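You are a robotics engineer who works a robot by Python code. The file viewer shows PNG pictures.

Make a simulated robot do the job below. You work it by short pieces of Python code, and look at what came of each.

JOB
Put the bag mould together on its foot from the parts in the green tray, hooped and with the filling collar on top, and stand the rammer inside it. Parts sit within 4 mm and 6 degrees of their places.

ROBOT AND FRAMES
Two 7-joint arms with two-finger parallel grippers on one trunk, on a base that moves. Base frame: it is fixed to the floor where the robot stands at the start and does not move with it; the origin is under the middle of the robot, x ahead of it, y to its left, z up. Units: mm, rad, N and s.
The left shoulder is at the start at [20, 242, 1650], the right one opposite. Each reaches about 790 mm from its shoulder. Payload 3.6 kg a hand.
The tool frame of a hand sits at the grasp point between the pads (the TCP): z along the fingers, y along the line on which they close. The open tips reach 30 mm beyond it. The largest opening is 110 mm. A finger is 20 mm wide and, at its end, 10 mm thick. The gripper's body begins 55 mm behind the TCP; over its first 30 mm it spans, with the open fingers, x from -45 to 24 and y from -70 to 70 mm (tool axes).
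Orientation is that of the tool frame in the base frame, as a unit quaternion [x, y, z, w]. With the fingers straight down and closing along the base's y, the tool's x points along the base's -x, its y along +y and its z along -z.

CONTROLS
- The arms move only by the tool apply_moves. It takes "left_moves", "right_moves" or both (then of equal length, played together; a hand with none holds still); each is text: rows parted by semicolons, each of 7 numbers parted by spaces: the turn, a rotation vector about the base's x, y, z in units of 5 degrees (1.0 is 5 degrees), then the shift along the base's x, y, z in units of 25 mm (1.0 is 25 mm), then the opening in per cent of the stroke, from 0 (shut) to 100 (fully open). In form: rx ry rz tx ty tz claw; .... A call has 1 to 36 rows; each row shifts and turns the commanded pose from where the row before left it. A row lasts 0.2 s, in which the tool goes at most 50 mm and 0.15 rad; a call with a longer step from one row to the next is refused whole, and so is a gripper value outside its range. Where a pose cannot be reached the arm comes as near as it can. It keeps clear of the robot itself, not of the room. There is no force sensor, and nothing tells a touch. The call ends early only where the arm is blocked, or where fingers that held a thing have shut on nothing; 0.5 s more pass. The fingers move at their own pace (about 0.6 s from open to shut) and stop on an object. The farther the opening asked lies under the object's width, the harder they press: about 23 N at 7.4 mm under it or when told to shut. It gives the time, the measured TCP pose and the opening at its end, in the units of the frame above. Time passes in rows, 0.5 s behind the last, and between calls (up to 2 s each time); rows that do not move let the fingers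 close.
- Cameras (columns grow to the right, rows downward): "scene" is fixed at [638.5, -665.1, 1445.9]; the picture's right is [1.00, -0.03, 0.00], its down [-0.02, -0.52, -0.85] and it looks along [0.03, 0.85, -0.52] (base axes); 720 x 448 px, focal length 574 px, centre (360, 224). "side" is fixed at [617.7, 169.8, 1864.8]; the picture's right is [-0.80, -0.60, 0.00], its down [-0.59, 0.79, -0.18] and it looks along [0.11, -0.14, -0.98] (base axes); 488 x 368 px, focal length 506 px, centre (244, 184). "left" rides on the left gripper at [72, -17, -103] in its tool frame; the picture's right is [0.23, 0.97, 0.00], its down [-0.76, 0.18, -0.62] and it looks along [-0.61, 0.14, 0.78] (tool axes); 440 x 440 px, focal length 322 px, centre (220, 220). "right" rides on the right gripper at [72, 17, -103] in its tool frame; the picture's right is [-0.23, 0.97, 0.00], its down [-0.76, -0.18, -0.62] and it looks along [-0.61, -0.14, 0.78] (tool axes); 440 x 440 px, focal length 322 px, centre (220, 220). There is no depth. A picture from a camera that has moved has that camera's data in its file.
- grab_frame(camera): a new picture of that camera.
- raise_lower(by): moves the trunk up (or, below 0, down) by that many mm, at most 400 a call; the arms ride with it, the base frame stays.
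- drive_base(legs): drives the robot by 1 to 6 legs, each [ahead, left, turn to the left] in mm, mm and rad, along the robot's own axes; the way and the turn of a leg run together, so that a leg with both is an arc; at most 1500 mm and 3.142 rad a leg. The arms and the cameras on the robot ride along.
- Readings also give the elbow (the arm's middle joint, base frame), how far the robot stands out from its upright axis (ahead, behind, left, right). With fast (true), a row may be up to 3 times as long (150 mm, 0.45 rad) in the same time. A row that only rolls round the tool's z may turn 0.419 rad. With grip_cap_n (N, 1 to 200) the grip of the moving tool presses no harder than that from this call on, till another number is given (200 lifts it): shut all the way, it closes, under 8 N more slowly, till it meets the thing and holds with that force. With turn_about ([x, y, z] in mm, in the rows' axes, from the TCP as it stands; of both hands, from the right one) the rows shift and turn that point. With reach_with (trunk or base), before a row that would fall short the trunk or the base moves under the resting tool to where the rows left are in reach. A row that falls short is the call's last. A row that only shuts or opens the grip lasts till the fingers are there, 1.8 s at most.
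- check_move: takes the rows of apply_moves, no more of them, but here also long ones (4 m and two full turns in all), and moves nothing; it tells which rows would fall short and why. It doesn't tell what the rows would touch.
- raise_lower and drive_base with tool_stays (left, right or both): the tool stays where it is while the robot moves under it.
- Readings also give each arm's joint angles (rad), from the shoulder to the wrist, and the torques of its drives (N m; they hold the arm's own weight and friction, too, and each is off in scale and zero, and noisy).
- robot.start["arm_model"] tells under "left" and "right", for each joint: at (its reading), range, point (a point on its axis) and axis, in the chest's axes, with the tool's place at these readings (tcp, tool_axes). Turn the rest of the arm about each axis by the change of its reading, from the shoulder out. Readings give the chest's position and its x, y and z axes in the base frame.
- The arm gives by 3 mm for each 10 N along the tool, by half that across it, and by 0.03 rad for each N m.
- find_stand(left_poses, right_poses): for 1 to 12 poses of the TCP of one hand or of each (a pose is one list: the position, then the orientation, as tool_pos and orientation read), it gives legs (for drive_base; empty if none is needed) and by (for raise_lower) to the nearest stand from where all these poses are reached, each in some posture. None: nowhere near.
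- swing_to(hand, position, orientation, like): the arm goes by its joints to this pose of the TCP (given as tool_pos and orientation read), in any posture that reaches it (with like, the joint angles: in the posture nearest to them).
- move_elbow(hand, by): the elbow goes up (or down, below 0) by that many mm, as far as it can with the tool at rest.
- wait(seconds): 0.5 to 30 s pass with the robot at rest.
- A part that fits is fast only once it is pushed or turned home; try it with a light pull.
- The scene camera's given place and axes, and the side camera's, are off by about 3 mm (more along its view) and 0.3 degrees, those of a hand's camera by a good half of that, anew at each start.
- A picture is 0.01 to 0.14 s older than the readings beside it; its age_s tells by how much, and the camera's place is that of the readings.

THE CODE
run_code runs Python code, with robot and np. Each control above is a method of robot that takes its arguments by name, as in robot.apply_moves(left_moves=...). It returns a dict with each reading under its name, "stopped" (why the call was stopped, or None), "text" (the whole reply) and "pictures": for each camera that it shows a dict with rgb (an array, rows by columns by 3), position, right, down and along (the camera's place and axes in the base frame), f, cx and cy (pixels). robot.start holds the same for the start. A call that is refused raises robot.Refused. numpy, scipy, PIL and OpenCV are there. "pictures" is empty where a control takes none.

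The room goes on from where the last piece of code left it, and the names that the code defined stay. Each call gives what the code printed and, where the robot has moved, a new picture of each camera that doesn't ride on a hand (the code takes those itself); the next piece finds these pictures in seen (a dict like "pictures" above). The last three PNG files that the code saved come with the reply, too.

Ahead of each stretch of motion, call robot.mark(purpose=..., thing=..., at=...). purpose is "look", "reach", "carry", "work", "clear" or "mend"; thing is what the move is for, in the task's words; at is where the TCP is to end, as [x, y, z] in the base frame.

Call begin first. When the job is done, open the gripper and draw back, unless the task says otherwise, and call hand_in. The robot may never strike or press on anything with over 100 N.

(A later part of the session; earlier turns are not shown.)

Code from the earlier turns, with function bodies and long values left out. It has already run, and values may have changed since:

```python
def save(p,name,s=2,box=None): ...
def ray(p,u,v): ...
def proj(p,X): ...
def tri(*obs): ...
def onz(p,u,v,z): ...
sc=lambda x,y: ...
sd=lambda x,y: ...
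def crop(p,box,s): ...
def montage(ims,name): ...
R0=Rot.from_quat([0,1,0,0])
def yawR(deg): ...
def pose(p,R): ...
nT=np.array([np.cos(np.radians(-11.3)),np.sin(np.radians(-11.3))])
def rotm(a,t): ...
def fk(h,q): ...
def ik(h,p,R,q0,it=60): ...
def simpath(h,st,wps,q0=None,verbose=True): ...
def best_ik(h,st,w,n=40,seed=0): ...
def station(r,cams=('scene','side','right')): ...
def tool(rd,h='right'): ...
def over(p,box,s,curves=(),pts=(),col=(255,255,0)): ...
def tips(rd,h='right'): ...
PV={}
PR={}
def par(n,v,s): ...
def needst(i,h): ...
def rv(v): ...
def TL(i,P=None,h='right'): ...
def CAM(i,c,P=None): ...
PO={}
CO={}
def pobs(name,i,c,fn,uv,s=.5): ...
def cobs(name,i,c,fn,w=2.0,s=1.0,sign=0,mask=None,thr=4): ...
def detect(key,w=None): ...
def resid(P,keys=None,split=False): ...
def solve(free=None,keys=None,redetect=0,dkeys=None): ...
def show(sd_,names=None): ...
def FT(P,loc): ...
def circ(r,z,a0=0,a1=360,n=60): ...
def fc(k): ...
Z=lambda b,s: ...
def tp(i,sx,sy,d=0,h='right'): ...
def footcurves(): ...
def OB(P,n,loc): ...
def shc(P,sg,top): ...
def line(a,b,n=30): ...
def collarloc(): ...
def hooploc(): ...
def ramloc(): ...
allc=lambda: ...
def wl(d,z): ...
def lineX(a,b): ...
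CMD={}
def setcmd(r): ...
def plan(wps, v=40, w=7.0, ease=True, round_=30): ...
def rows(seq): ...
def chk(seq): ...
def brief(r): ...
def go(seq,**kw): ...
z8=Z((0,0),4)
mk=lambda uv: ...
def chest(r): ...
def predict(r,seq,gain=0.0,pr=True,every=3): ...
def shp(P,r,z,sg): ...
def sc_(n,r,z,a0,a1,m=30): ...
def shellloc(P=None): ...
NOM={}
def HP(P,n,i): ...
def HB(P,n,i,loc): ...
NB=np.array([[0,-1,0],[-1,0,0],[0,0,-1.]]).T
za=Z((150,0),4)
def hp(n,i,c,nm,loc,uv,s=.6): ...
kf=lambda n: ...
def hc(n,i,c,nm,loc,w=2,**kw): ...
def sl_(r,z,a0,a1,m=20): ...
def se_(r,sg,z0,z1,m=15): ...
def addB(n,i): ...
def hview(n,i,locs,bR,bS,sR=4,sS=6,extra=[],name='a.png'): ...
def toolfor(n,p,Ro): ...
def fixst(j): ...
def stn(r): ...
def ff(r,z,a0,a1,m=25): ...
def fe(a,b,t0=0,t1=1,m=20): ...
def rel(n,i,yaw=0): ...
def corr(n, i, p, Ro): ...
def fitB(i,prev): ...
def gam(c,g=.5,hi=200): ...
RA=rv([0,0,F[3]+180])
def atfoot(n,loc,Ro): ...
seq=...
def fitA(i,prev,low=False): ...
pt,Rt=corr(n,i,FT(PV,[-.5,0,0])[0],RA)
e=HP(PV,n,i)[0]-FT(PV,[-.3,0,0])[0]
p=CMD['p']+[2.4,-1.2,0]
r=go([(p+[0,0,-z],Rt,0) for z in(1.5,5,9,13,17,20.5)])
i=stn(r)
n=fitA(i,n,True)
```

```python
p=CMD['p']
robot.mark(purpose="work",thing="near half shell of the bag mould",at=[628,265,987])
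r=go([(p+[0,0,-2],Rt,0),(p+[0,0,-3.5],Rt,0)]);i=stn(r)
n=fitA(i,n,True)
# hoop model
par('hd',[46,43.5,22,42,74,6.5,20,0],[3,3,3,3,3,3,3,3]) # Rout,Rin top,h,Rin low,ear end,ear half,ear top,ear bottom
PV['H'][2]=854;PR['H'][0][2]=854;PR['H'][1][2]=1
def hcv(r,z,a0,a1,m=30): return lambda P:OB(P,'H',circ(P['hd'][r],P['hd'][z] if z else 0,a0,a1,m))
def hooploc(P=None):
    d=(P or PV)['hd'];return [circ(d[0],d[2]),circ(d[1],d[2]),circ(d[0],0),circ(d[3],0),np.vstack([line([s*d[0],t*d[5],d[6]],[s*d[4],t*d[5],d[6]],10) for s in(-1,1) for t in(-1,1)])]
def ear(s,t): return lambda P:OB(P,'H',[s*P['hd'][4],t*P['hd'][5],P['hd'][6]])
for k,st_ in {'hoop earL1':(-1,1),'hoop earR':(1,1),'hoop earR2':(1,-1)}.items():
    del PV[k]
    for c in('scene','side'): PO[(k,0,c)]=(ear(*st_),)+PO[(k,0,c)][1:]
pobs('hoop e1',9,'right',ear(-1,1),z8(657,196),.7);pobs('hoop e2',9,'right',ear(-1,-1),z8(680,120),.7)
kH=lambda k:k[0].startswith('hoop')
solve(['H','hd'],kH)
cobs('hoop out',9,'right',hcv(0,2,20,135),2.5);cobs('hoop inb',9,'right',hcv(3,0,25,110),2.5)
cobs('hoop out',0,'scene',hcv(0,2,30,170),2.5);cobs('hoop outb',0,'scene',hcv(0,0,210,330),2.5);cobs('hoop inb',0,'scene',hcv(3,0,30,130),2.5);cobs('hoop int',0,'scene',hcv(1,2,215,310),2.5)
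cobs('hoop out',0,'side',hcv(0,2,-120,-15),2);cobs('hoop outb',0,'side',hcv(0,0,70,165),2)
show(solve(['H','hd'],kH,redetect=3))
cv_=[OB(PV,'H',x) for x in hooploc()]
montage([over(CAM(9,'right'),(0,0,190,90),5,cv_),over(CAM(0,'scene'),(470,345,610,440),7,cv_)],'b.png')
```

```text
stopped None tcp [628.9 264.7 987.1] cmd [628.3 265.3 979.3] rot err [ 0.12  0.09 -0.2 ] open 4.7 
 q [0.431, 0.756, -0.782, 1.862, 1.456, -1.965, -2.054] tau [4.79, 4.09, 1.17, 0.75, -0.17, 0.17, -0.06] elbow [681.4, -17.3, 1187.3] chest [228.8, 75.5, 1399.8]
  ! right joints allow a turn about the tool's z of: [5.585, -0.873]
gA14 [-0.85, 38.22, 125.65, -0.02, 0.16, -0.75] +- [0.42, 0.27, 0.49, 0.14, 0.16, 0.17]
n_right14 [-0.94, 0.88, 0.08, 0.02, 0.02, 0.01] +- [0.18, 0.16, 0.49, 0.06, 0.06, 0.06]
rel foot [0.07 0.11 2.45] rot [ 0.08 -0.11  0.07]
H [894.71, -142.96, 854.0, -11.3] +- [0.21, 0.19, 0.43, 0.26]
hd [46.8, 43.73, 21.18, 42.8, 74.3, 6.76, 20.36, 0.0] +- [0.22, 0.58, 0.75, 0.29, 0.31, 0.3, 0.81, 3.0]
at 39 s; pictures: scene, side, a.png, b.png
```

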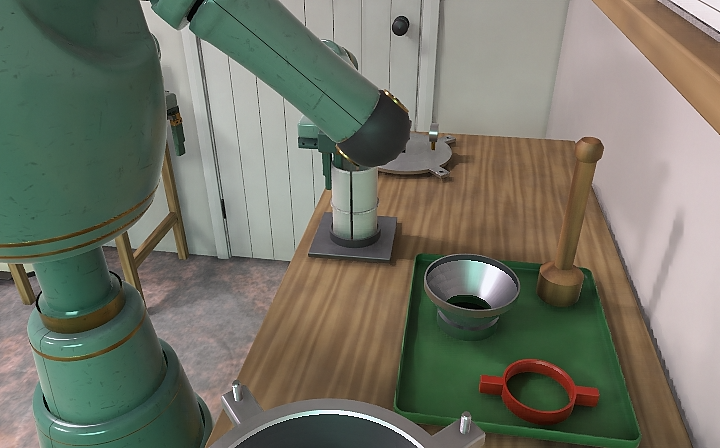

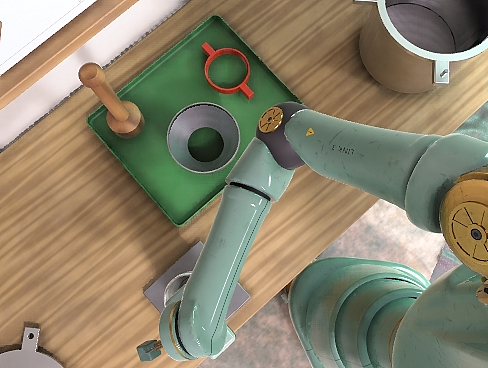

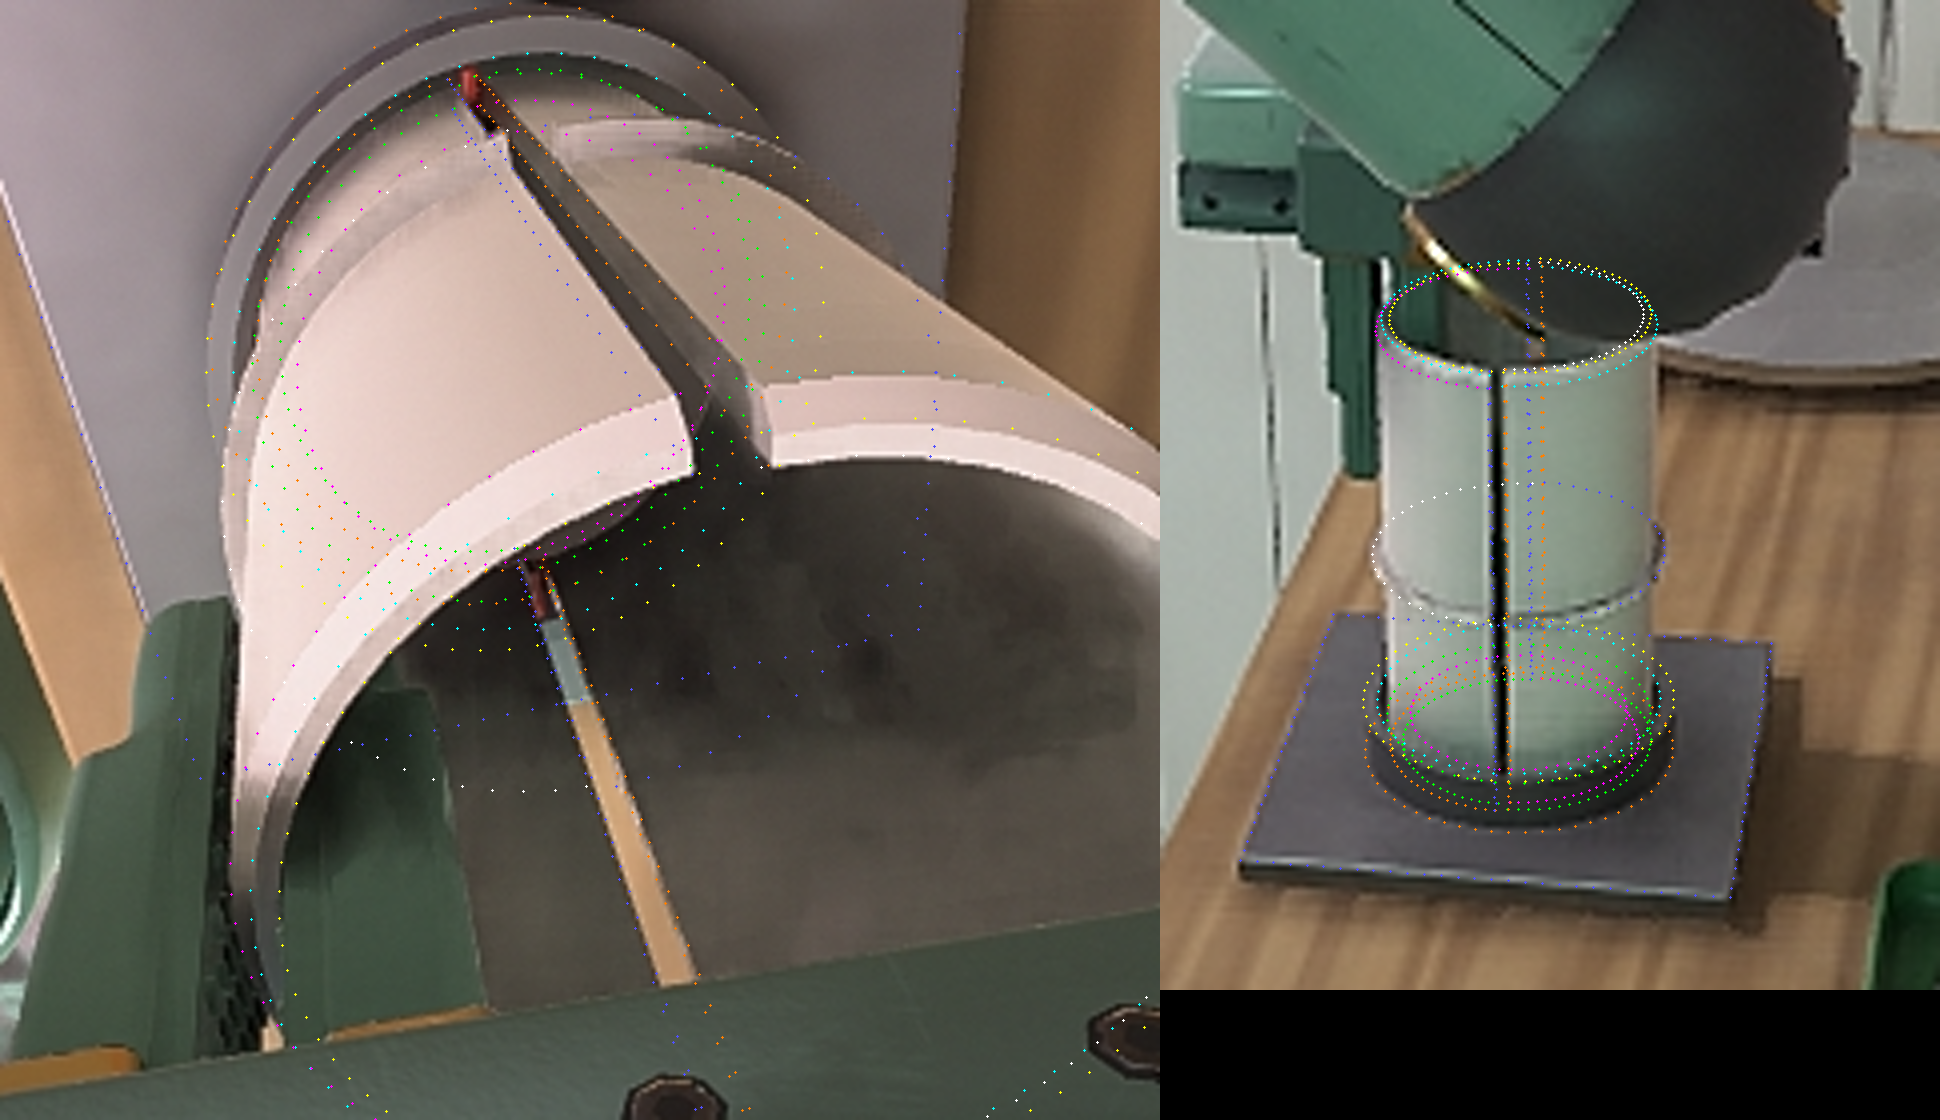

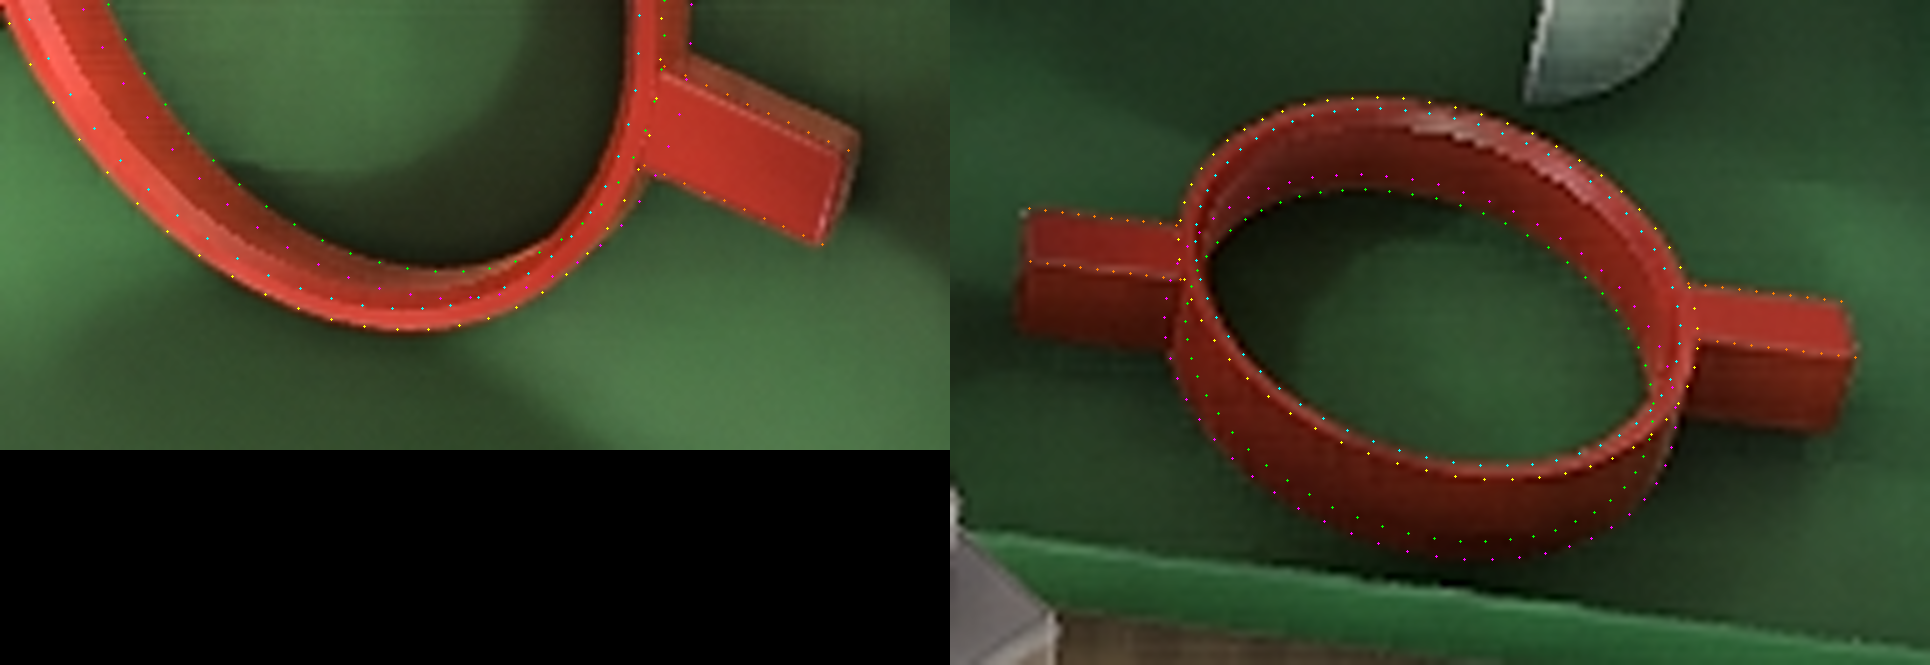

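```python
def worst(r,seq):
    c,Rc=chest(r);Sh=c+Rc@np.array([19.5,-241.8,0]);out=[]
    for p,R,g in seq:
        W_=p-190*R.as_matrix()[:,2];u=W_-Sh;L=np.linalg.norm(u);u=u/L
        a=(313**2-290**2+L*L)/(2*L);rr=np.sqrt(max(313**2-a*a,0));e1=np.cross(u,[0,0,1]);e1/=np.linalg.norm(e1);e2=np.cross(e1,u);m=1e9
        for t in np.linspace(0,2*np.pi,48):
            X=np.linspace(Sh+a*u+rr*(np.cos(t)*e1+np.sin(t)*e2),W_,25)
            m=min(m,np.hypot(np.clip(865-X[:,:2]@nT,0,None),np.clip(1359-X[:,2],0,None)).min())
        out.append(round(m))
    print('worst shelf room',out)
p=CMD['p']+[0,0,6.5];Rt=CMD['R']
robot.mark(purpose="clear",thing="near half shell of the bag mould",at=(p+[0,0,73]).tolist())
seq=[(p,Rt,0),(p,Rt,25),(p+[0,0,10],Rt,28),(p+[0,0,33],Rt,30),(p+[0,0,58],Rt,32),(p+[0,0,73],Rt,35)]
r=go(seq);i=stn(r)
par('PA',np.r_[PV['foot'][:3]+[0,0,2.5],PV['foot'][3]+180],5)
mould=lambda:[OB(PV,k,x) for k in('PA','PB') for x in shellloc()]
montage([over(CAM(i,'right'),(150,0,440,280),4,mould()),over(CAM(i,'scene'),(295,110,425,275),6,mould())],'b.png')
H=PV['H'];yH=H[3]+135
seq=plan([([660,150,1062],yawR(220),55),([745,-40,1005],yawR(165),80),([815,-125,965],yawR(135),95),([H[0],H[1]-1,925],yawR(yH),100)],v=40,w=8,round_=40)
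worst(r,seq);chk(seq);print(np.round([s[0] for s in seq]))
```

```text
stopped None tcp [ 625.8  265.4 1059.5] cmd [ 628.3  265.3 1058.8] rot err [ 0.44  0.06 -0.36] open 38.8 
 q [0.567, 0.836, -0.792, 2.026, 1.724, -2.164, -1.827] tau [10.27, 4.37, 4.58, 3.54, 0.08, -0.03, -0.03] elbow [708.8, -9.1, 1217.4] chest [229.7, 76.6, 1400.1]
  ! right joints allow a turn about the tool's z of: [4.887, -1.222]
worst shelf room [127, 121, 114, 109, 107, 105, 106, 108, 111, 114, 115, 116, 116, 110, 100, 92, 85, 82, 86, 90]
20 rows: every row is in reach
[[ 630.  257. 1059.]
 [ 635.  240. 1060.]
 [ 641.  217. 1060.]
 [ 648.  194. 1061.]
 [ 654.  171. 1061.]
 [ 662.  147. 1059.]
 [ 673.  121. 1053.]
 [ 685.   94. 1045.]
 [ 697.   67. 1037.]
 [ 709.   40. 1029.]
 [ 721.   13. 1021.]
 [ 734.  -14. 1013.]
 [ 748.  -40. 1004.]
 [ 764.  -63.  994.]
 [ 783.  -86.  984.]
 [ 801. -107.  973.]
 [ 826. -124.  960.]
 [ 857. -135.  944.]
 [ 883. -141.  931.]
 [ 895. -144.  925.]]
at 41 s; pictures: scene, side, b.png
```

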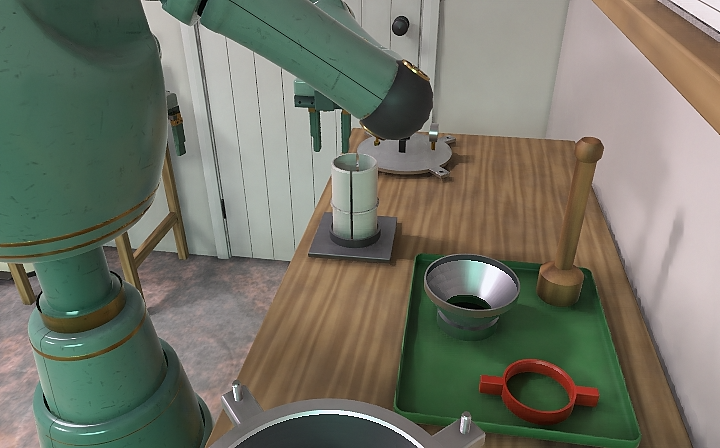

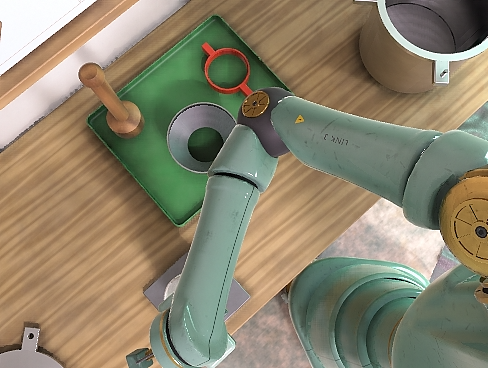

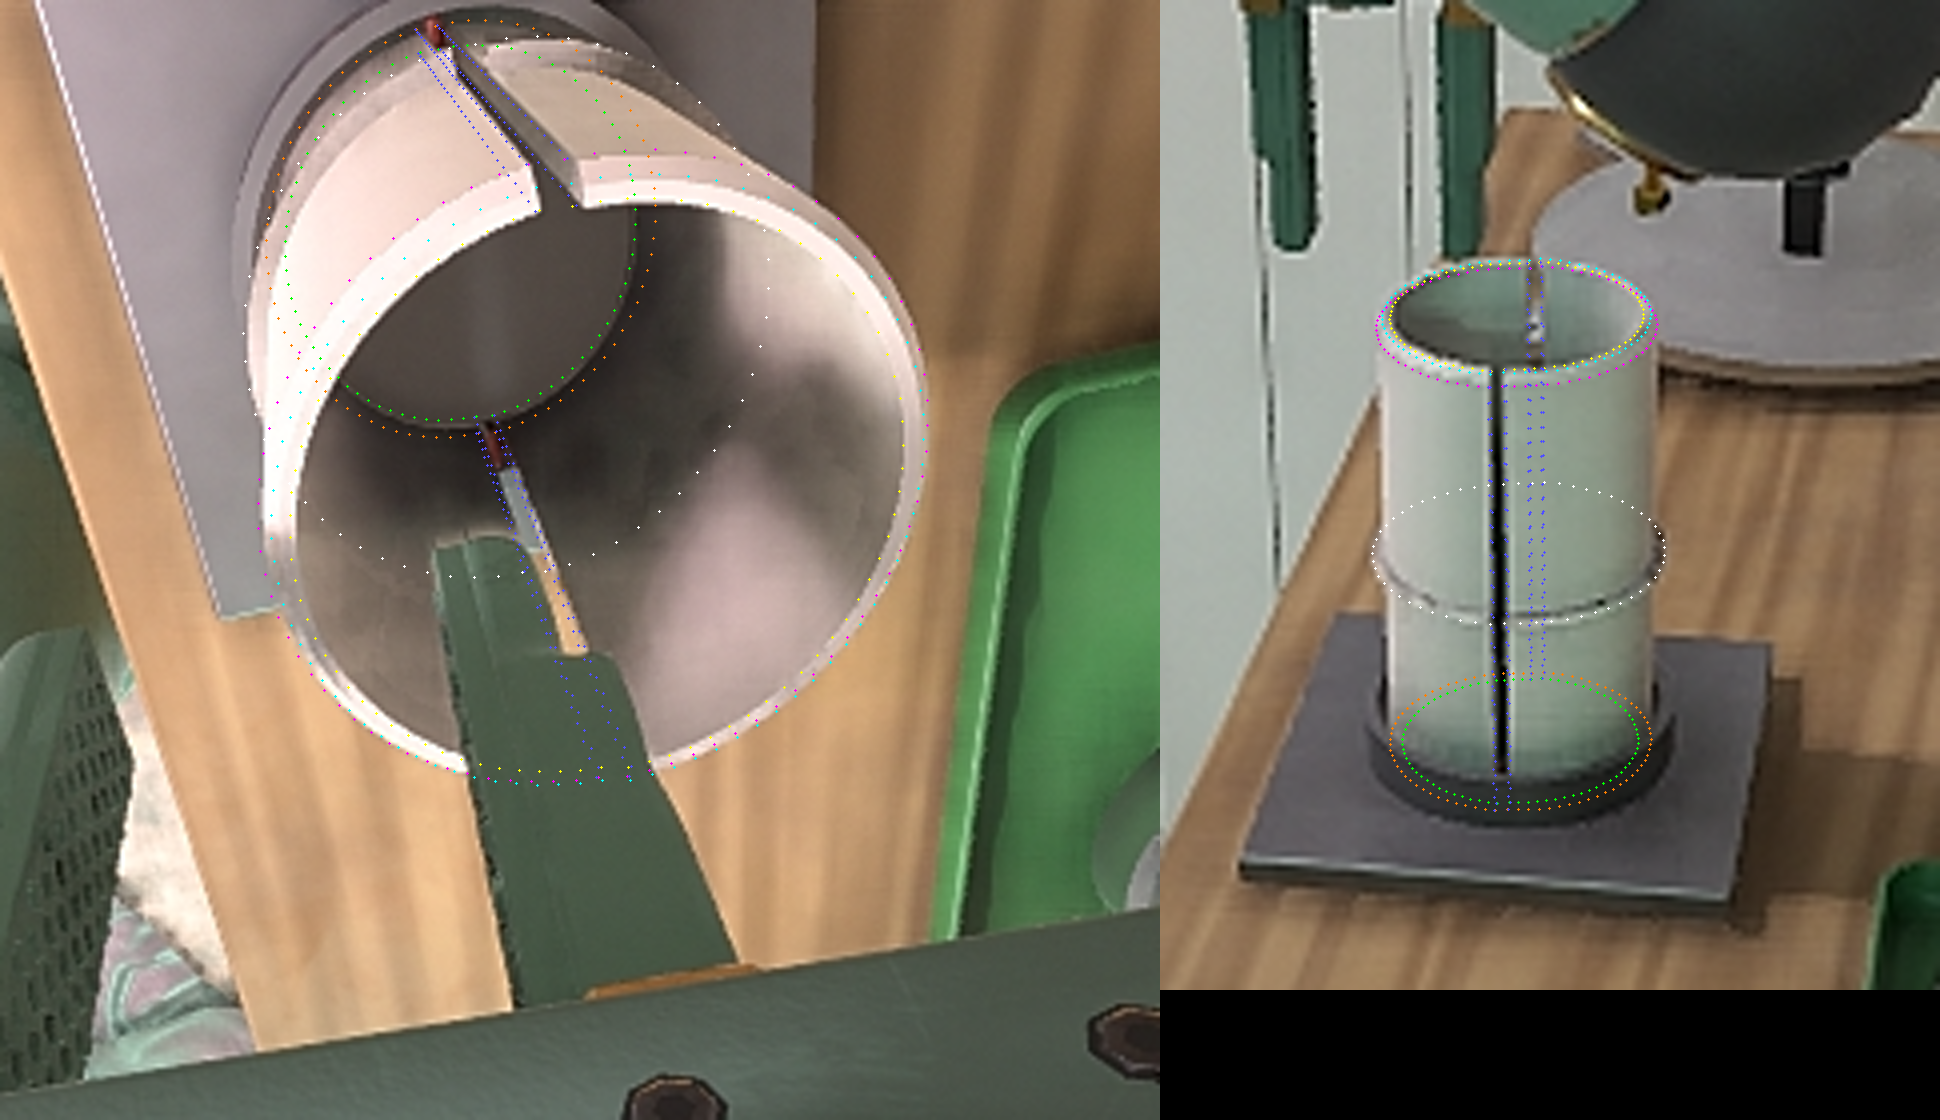

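```python
robot.mark(purpose="reach",thing="hoop",at=[H[0],H[1],887])
r=go(seq);i=stn(r);print(i)
cv_=[OB(PV,'H',x) for x in hooploc()]
montage([over(CAM(i,'right'),(0,0,440,320),4,cv_+[OB(PV,'C',x) for x in collarloc()])],'a.png')
```

```text
stopped None tcp [ 894.  -144.5  925.5] cmd [ 894.7 -144.   925. ] rot err [ 0.2  -0.11 -0.17] open 109.1 
 q [0.044, 1.508, -1.197, 1.121, 2.473, -0.621, -1.775] tau [2.34, 16.45, 1.64, -2.64, -0.01, 0.05, 0.06] elbow [729.5, -158.8, 1351.1] chest [230.0, 76.5, 1400.1]
  ! right joints allow a turn about the tool's z of: [4.712, -1.222]
16
at 45 s; pictures: scene, side, a.png
```

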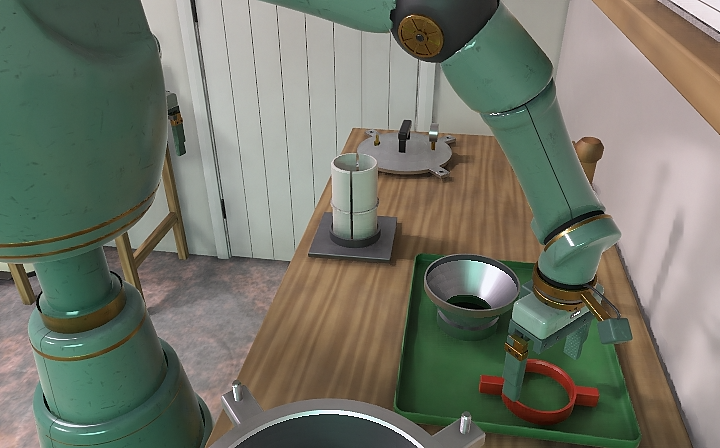

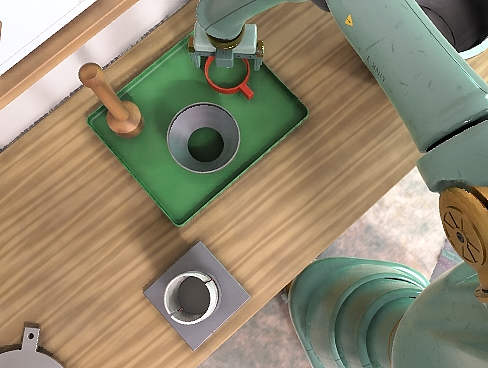

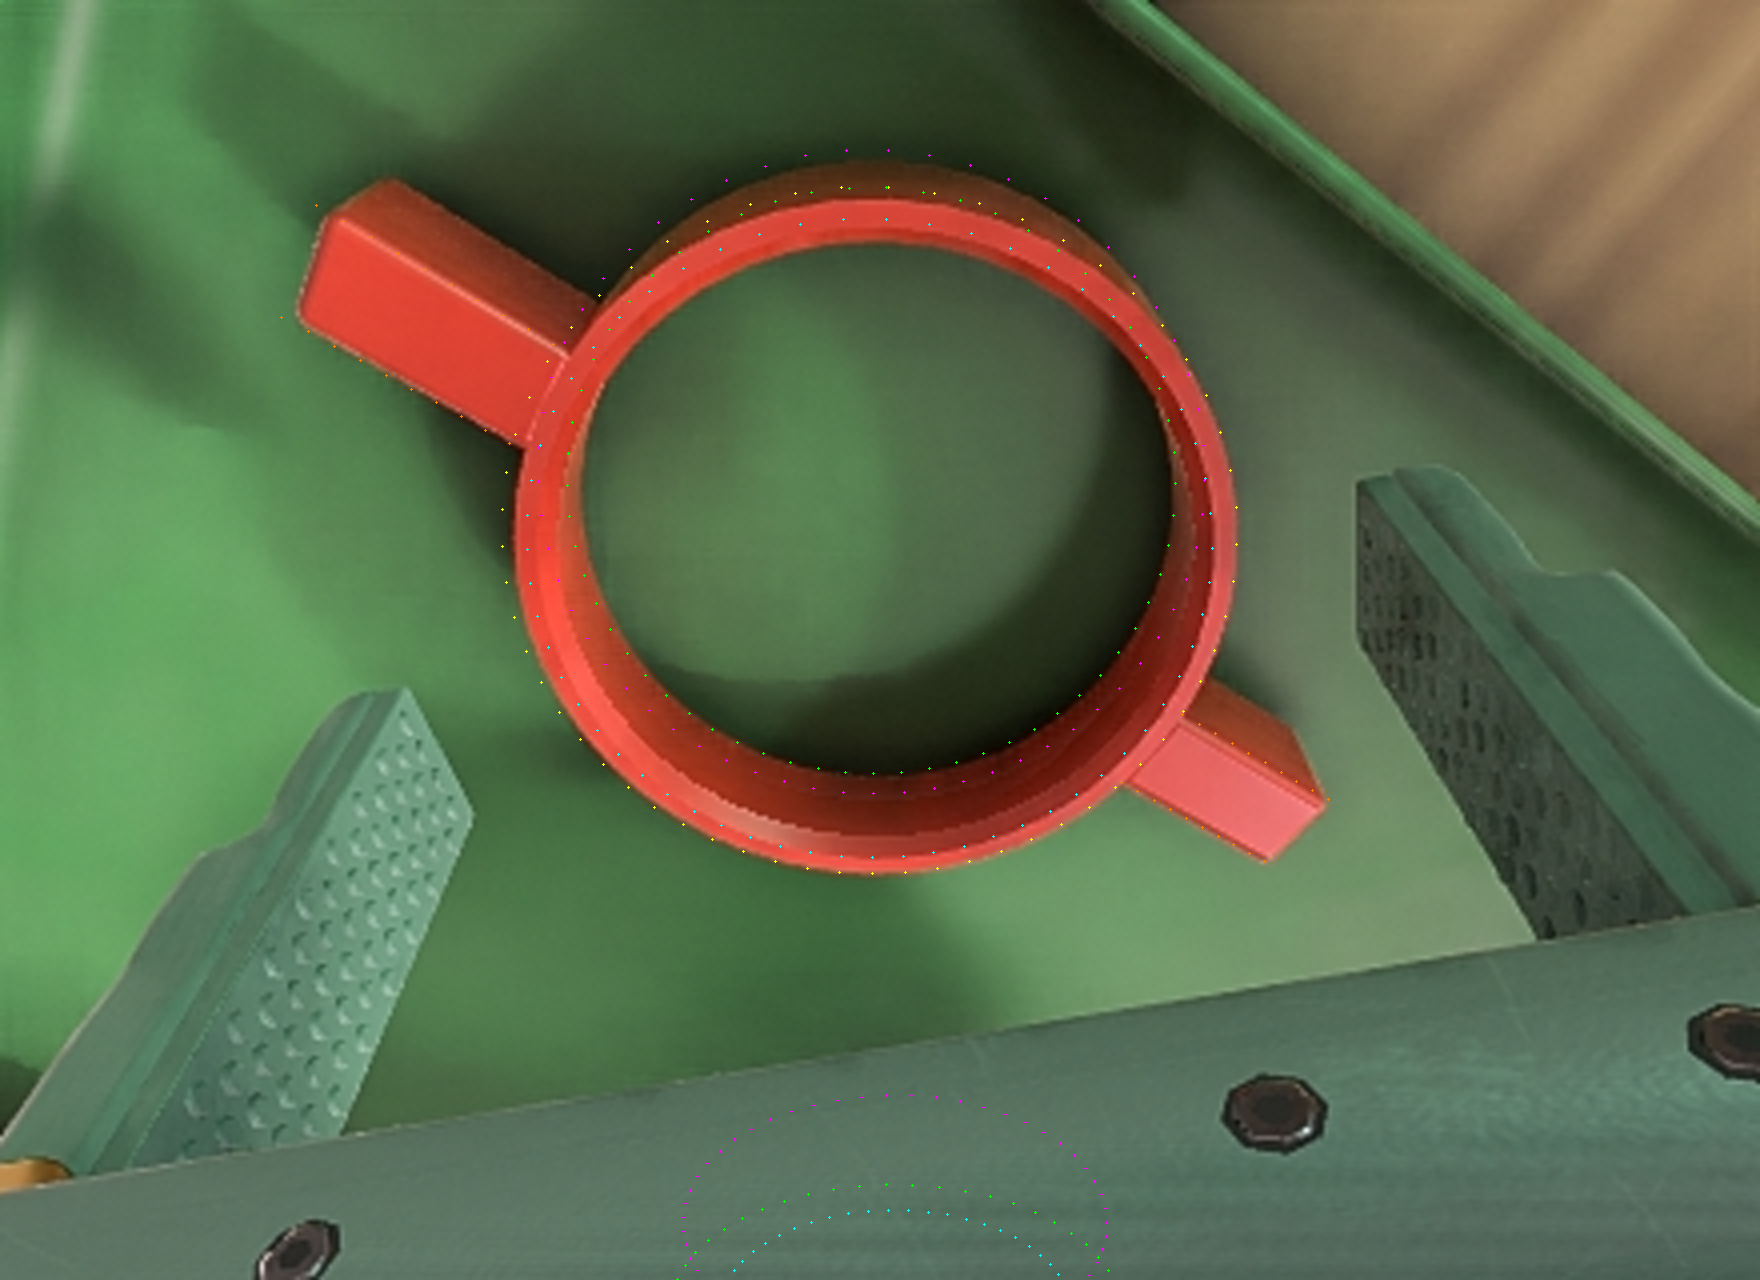

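```python
i=16
for k,uv in {(1,1):z8(297,321),(1,-1):z8(333,213),(-1,-1):z8(1327,803),(-1,1):z8(1270,863)}.items(): pobs(f'hoop e{k}',16,'right',ear(*k),uv,1)
cobs('hoop out',16,'right',hcv(0,2,15,165,40),4);cobs('hoop out2',16,'right',hcv(0,2,195,345,40),4);cobs('hoop inb',16,'right',hcv(3,0,40,210,40),4);cobs('hoop outb',16,'right',hcv(0,0,280,335,15),4)
show(solve(['H','hd','n_right16'],kH,redetect=3))
H=PV['H'];t3,R3=TL(16);print(t3,CMD['p'])
tgt=np.r_[H[:2]-(t3-CMD['p'])[:2],886.5];print(tgt)
Rt=CMD['R']
seq=[(tgt+[0,0,28],Rt,99),(tgt+[0,0,15],Rt,97),(tgt+[0,0,5],Rt,95),(tgt,Rt,94),(tgt,Rt,70)]
robot.mark(purpose="reach",thing="hoop",at=tgt.tolist())
if chk(seq) and np.linalg.norm(tgt[:2]-CMD['p'][:2])<5:
    r=go(seq);i=stn(r)
    n='gH17';t,R=TL(i);NOM[n]=R.T@rv([0,0,H[3]]);par(n,np.r_[R.T@(H[:3]-t),0,0,0],[5,5,5,3,3,8])
    hview(n,i,hooploc(),(20,0,440,290),(470,300,640,448),3,4)
```

```text
H [894.69, -142.77, 853.86, -11.36] +- [0.19, 0.15, 0.36, 0.16]
hd [46.52, 43.82, 21.29, 42.7, 74.23, 6.65, 20.14, 0.0] +- [0.13, 0.5, 0.49, 0.23, 0.23, 0.2, 0.57, 3.0]
n_right16 [1.05, -0.52, 0.87, -0.01, -0.02, 0.01] +- [0.23, 0.24, 0.35, 0.06, 0.06, 0.06]
[ 895.10771438 -144.86362849  926.83012653] [ 894.71296149 -143.96144076  925.        ]
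[ 894.29688162 -141.86351658  886.5       ]
5 rows: every row is in reach
stopped None tcp [ 893.8 -140.2  887.6] cmd [ 894.3 -141.9  886.5] rot err [ 0.16  0.05 -0.07] open 91.7 
 q [0.066, 1.367, -1.175, 0.96, 2.438, -0.66, -1.789] tau [2.57, 15.26, 1.67, -2.97, -0.09, 0.01, 0.04] elbow [716.7, -153.1, 1307.4] chest [229.9, 76.5, 1400.1]
  ! right joints allow a turn about the tool's z of: [5.061, -1.222]
at 47 s; pictures: scene, side, a.png
```

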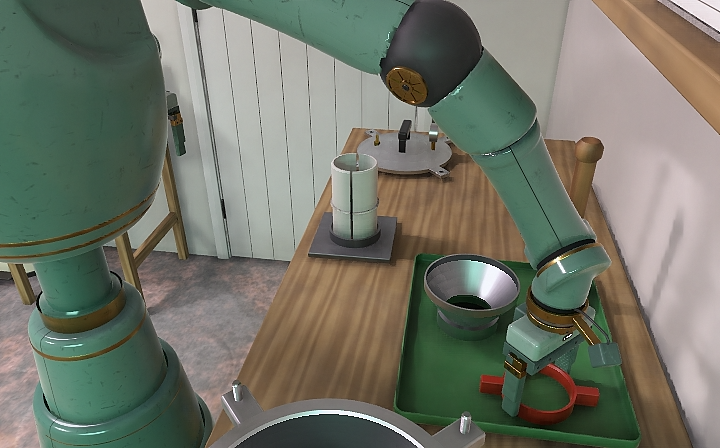

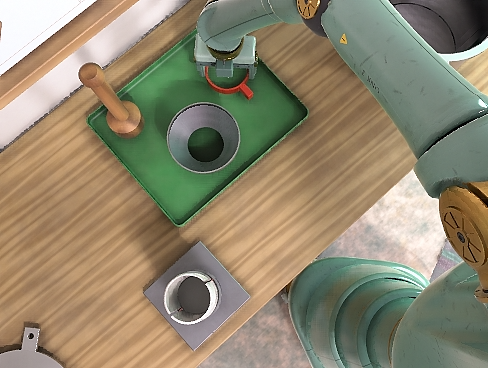

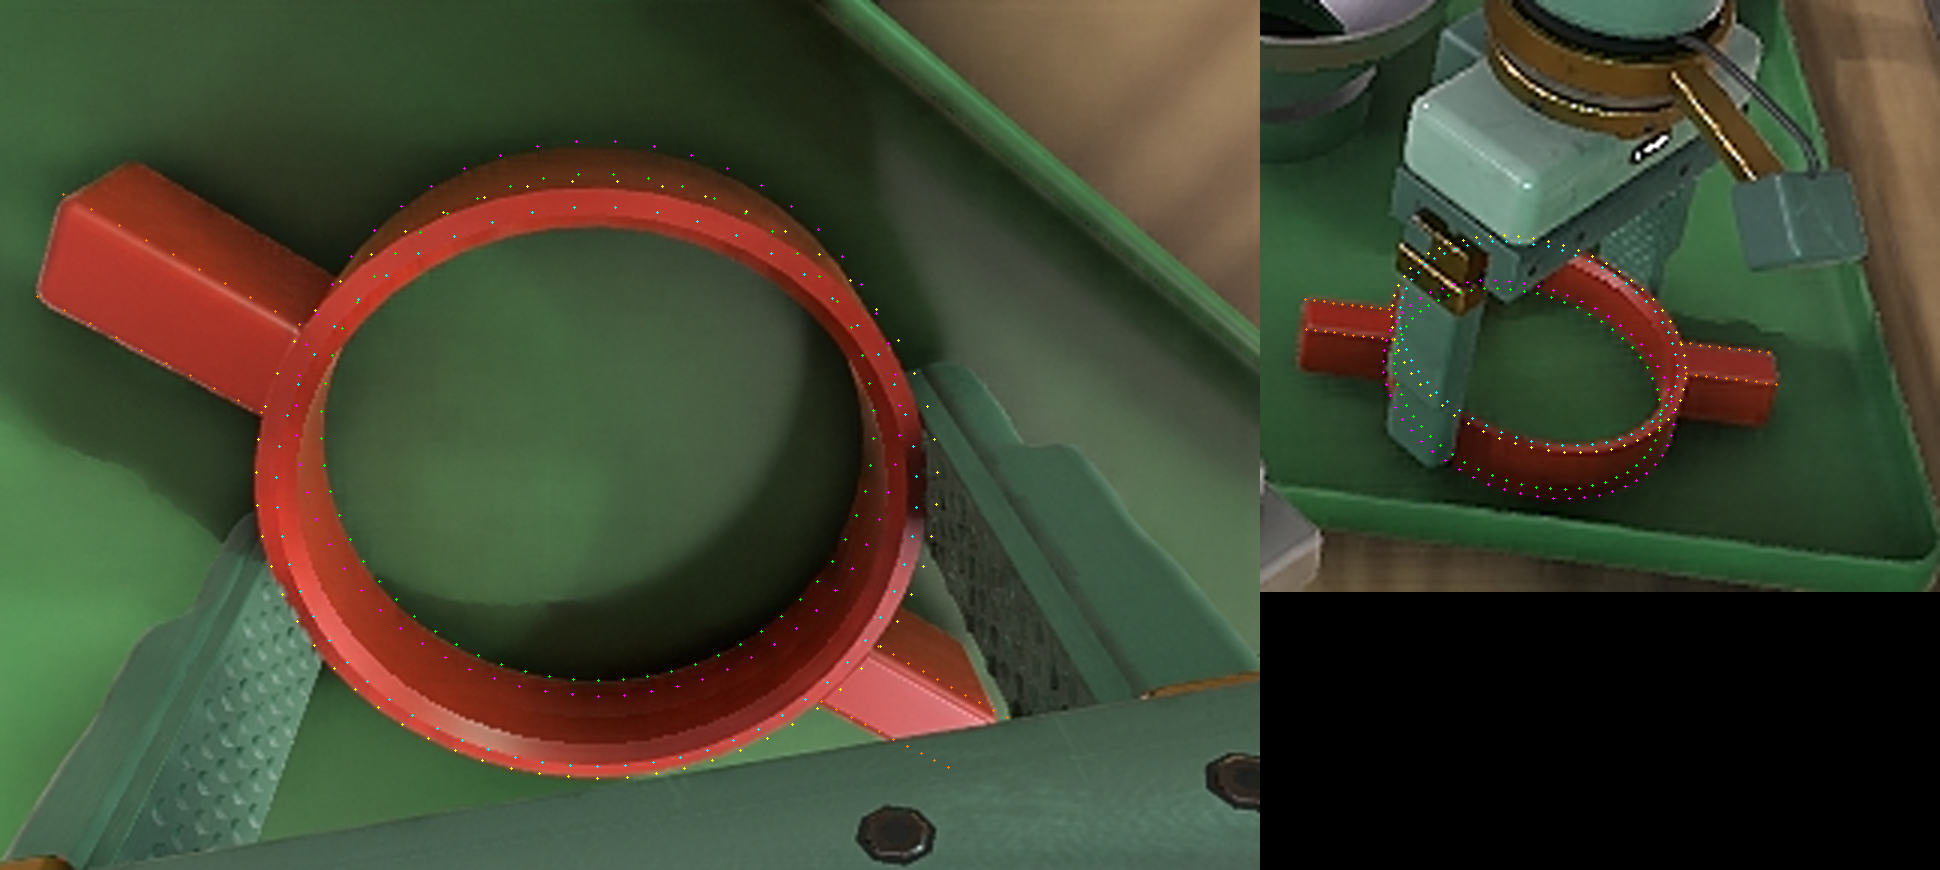

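```python
def hl_(r,z,a0,a1,m=30): return lambda P:circ(P['hd'][r],P['hd'][z] if z else 0,a0,a1,m)
def addH(n,i,w=4):
    hc(n,i,'right','out',hl_(0,2,15,120,30),w);hc(n,i,'right','out2',hl_(0,2,195,345,40),w);hc(n,i,'right','inb',hl_(3,0,40,210,40),w);hc(n,i,'right','outb',hl_(0,0,280,335,15),w)
    hc(n,i,'right','ear',lambda P:line([50,P['hd'][5],P['hd'][6]],[71,P['hd'][5],P['hd'][6]],10),w)
addH(n,17);show(solve([n],kf(n),redetect=3));print(HP(PV,n,17)[0])
# the tube's top, from the picture taken after letting go
for k in('PA','PB'):
    cobs(k+'tin',15,'right',sc_(k,0,2,*((-86,-40) if k=='PA' else (40,86))),3)
    cobs(k+'tout',15,'right',sc_(k,3,2,*((42,62) if k=='PA' else (-75,-10))),3)
    cobs(k+'tin',17,'side',sc_(k,0,2,-80,80,20),1.5,s=2)
pobs('PAti',15,'right',lambda P:OB(P,'PA',shp(P,0,2,-1)),za(541,210),.5);pobs('PBti',15,'right',lambda P:OB(P,'PB',shp(P,0,2,1)),za(583,208),.5)
cobs('PAtout',17,'scene',sc_('PA',1,4,-15,15,8),1.5);cobs('PBtout',17,'scene',sc_('PB',1,4,-15,15,8),1.5)
cobs('e14',15,'right',fe('c4','c1',.2,.9,15),3);cobs('e23',15,'right',fe('c3','c2',.2,.4,10),3);pobs('c1',15,'right',fc('c1'),za(222,617),.7)
show(solve(['PA','PB','n_right15','n_right8'],lambda k:k[0][:2] in('PA','PB') or k[1] in(8,15),redetect=2))
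M=(PV['PA'][:3]+PV['PB'][:3])/2;print(M)
RF=rv([0,0,PV['foot'][3]])
pt,Rt=toolfor(n,M+[0,0,148],RF);print(pt,(Rt*R0.inv()).as_euler('xyz',degrees=True))
Rt=yawR(yH+1.2);p0=CMD['p'];Rc=CMD['R']
seq=plan([(p0+[-3,0,38],Rc,70),([795,-122,965],Rc,70),([728,-10,1025],Rc,70),([680,170,1076],Rt,70),(pt+[0,0,32],Rt,70),(pt+[0,0,9],Rt,70)],v=35,round_=22)
worst(r,seq);print(np.round([s[0] for s in seq]))
robot.mark(purpose="carry",thing="hoop",at=(pt+[0,0,-78]).tolist())
def tubeobs(i,rng):
    for k,a in rng: cobs(k+'tin'+str(a[0]),i,'right',sc_(k,0,2,*a),6)
if chk(seq):
    r=go(seq);i=stn(r)
    n=f'gH{i}';NOM[n]=NOM['gH17'];par(n,PV['gH17'],[2,2,2,3,3,3])
    hview(n,i,hooploc(),(20,0,440,290),(295,90,425,275),3,5,extra=mould())
```

```text
gH17 [1.55, -0.19, 35.45, -0.06, -0.11, -0.16] +- [0.11, 0.08, 0.21, 0.25, 0.21, 0.21]
[ 894.99972004 -141.5758361   852.68840571]
PA [666.06, 258.32, 862.92, 170.2] +- [0.31, 0.34, 0.83, 0.59]
PB [666.56, 257.32, 862.33, -10.17] +- [0.18, 0.2, 0.39, 0.28]
n_right15 [-0.38, 0.72, 0.77, -0.02, 0.05, 0.02] +- [0.21, 0.26, 0.4, 0.06, 0.05, 0.06]
n_right8 [0.34, 0.04, -0.13, 0.04, -0.05, -0.0] +- [0.19, 0.21, 0.37, 0.05, 0.05, 0.06]
[666.30953473 257.82370657 862.6239971 ]
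[ 665.18960274  258.8786362  1046.07078809] [-2.05955612e-01 -7.63144239e-02  1.24843671e+02]
worst shelf room [108, 92, 84, 86, 92, 100, 109, 117, 119, 118, 115, 111, 108, 105, 106, 109, 116, 121, 122]
[[ 893. -142.  899.]
 [ 886. -141.  921.]
 [ 860. -135.  938.]
 [ 829. -129.  951.]
 [ 800. -120.  964.]
 [ 780.  -97.  978.]
 [ 764.  -70.  993.]
 [ 748.  -43. 1007.]
 [ 732.  -16. 1021.]
 [ 721.   15. 1032.]
 [ 713.   47. 1041.]
 [ 704.   79. 1050.]
 [ 696.  111. 1059.]
 [ 687.  143. 1068.]
 [ 679.  176. 1075.]
 [ 673.  210. 1077.]
 [ 668.  243. 1077.]
 [ 665.  259. 1067.]
 [ 665.  259. 1055.]]
19 rows: every row is in reach
stopped None tcp [ 663.7  258.3 1053.6] cmd [ 665.2  258.9 1055.1] rot err [-0.1   0.05 -0.19] open 91.7 
 q [0.515, 0.871, -0.702, 1.953, 1.703, -2.121, 0.363] tau [10.0, 6.11, 5.37, 4.31, -0.04, 0.08, 0.0] elbow [707.2, -25.9, 1219.2] chest [230.0, 76.6, 1400.1]
  ! right joints allow a turn about the tool's z of: [2.618, -3.316]
at 51 s; pictures: scene, side, a.png
```

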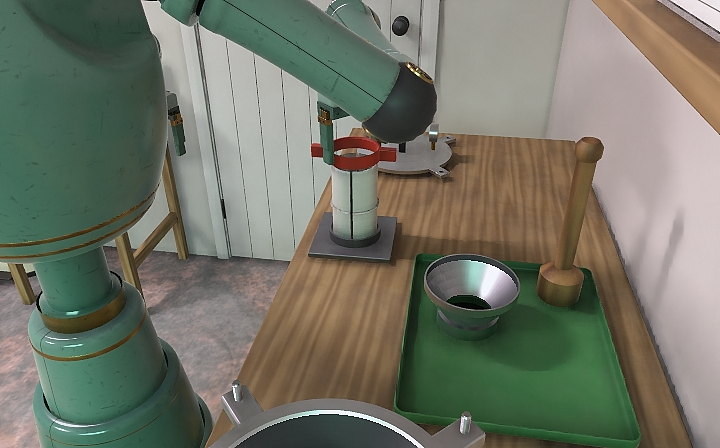

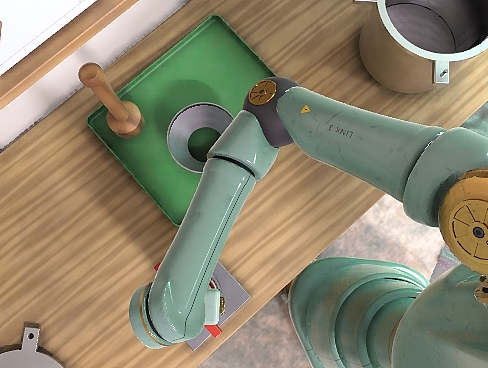

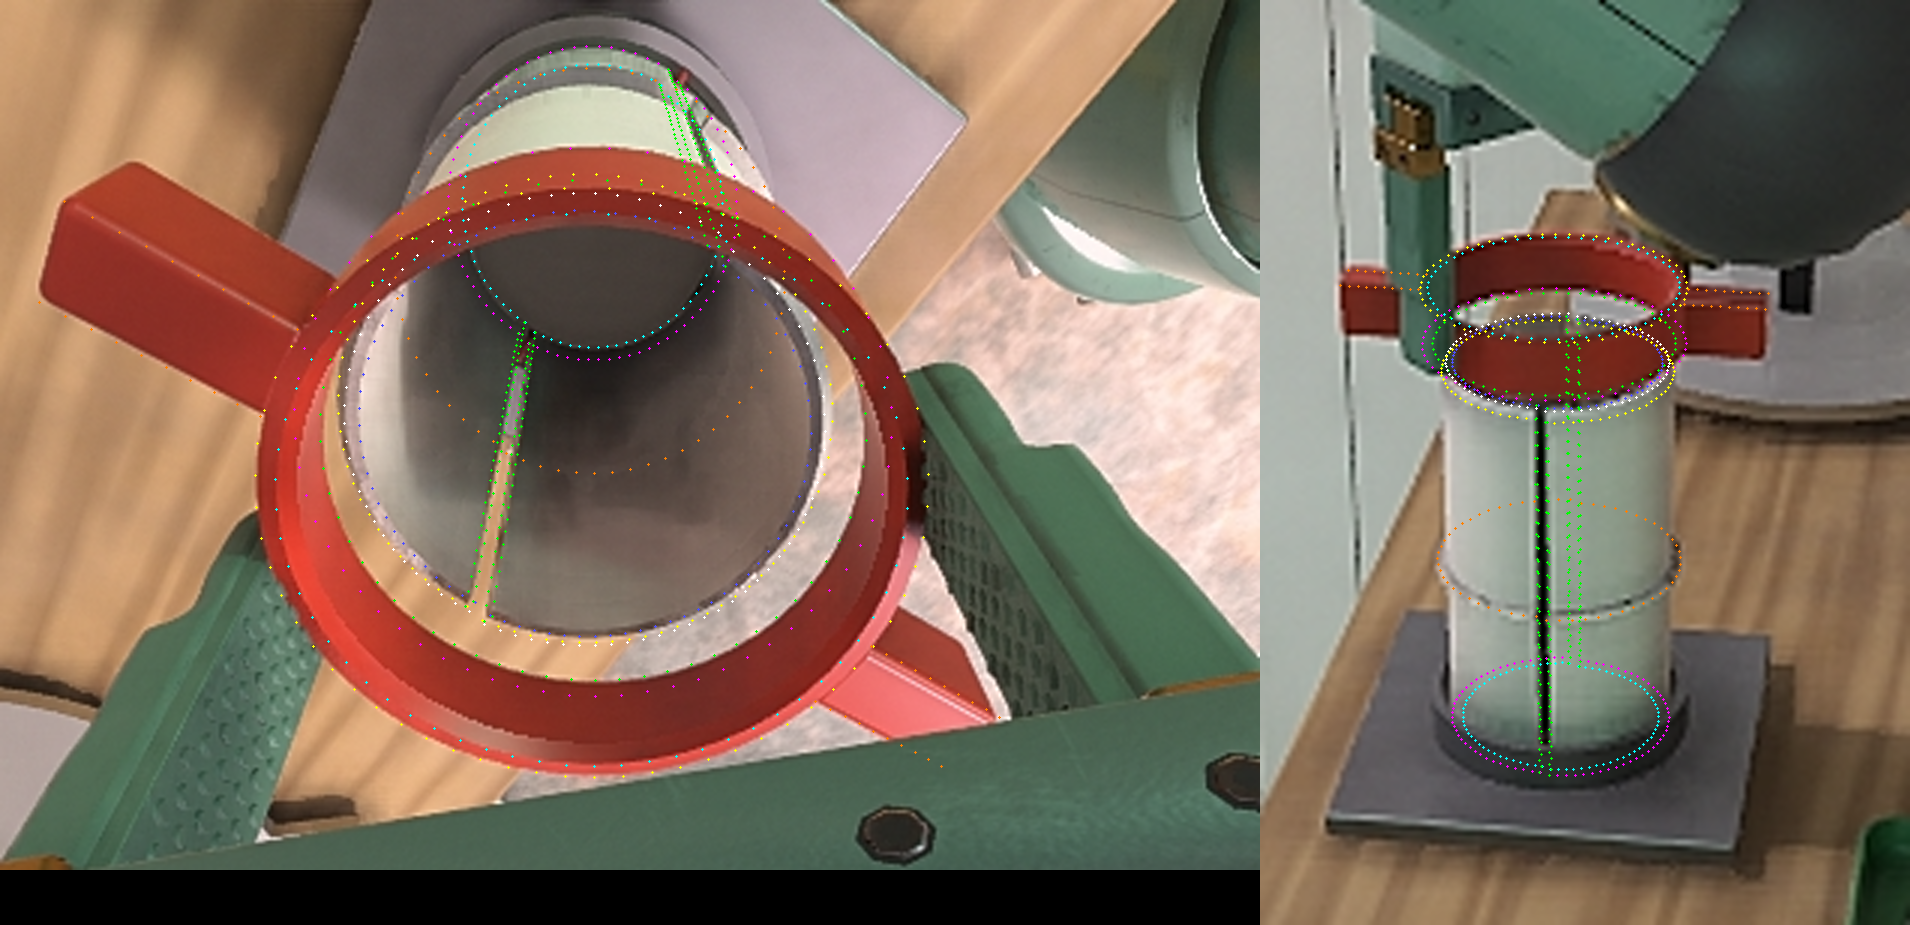

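```python
def fitH(i,prev,top=True):
    n=f'gH{i}';NOM[n]=NOM['gH17'];par(n,PV[prev],[1,1,1,1,1,1]);addH(n,i,3)
    if top:
        cobs('PAtout',i,'right',sc_('PA',3,2,-80,-10),4);cobs('PBtin',i,'right',sc_('PB',0,2,10,45),2.5)
    else: del CO[(n+'inb',i,'right')]
    cobs('e12',i,'right',fe('c1','c2',.03,.25,10),5);cobs('e23',i,'right',fe('c2','c3',.4,.75,15),5);cobs('Rin',i,'right',ff(2,3,285,345,20),3,sign=-1)
    show(solve([n,f'n_right{i}'],lambda k:k[1]==i,redetect=3));rel(n,i);print('rel tube',HP(PV,n,i)[0]-M)
    hview(n,i,hooploc(),(20,0,440,290),(295,90,425,275),3,5,extra=mould()+footcurves());return n
n=fitH(i,'gH17')
```

```text
gH18 [1.37, -0.14, 35.74, -0.16, -0.37, 0.08] +- [0.13, 0.08, 0.21, 0.24, 0.23, 0.2]
n_right18 [-0.5, 0.59, 1.32, -0.02, 0.03, 0.01] +- [0.11, 0.21, 0.24, 0.06, 0.05, 0.06]
rel foot [ -1.18  -0.19 160.16] rot [-0.01  0.36 -0.29]
rel tube [ -1.74254857  -0.231006   156.80858485]
at 51 s; pictures: a.png
```

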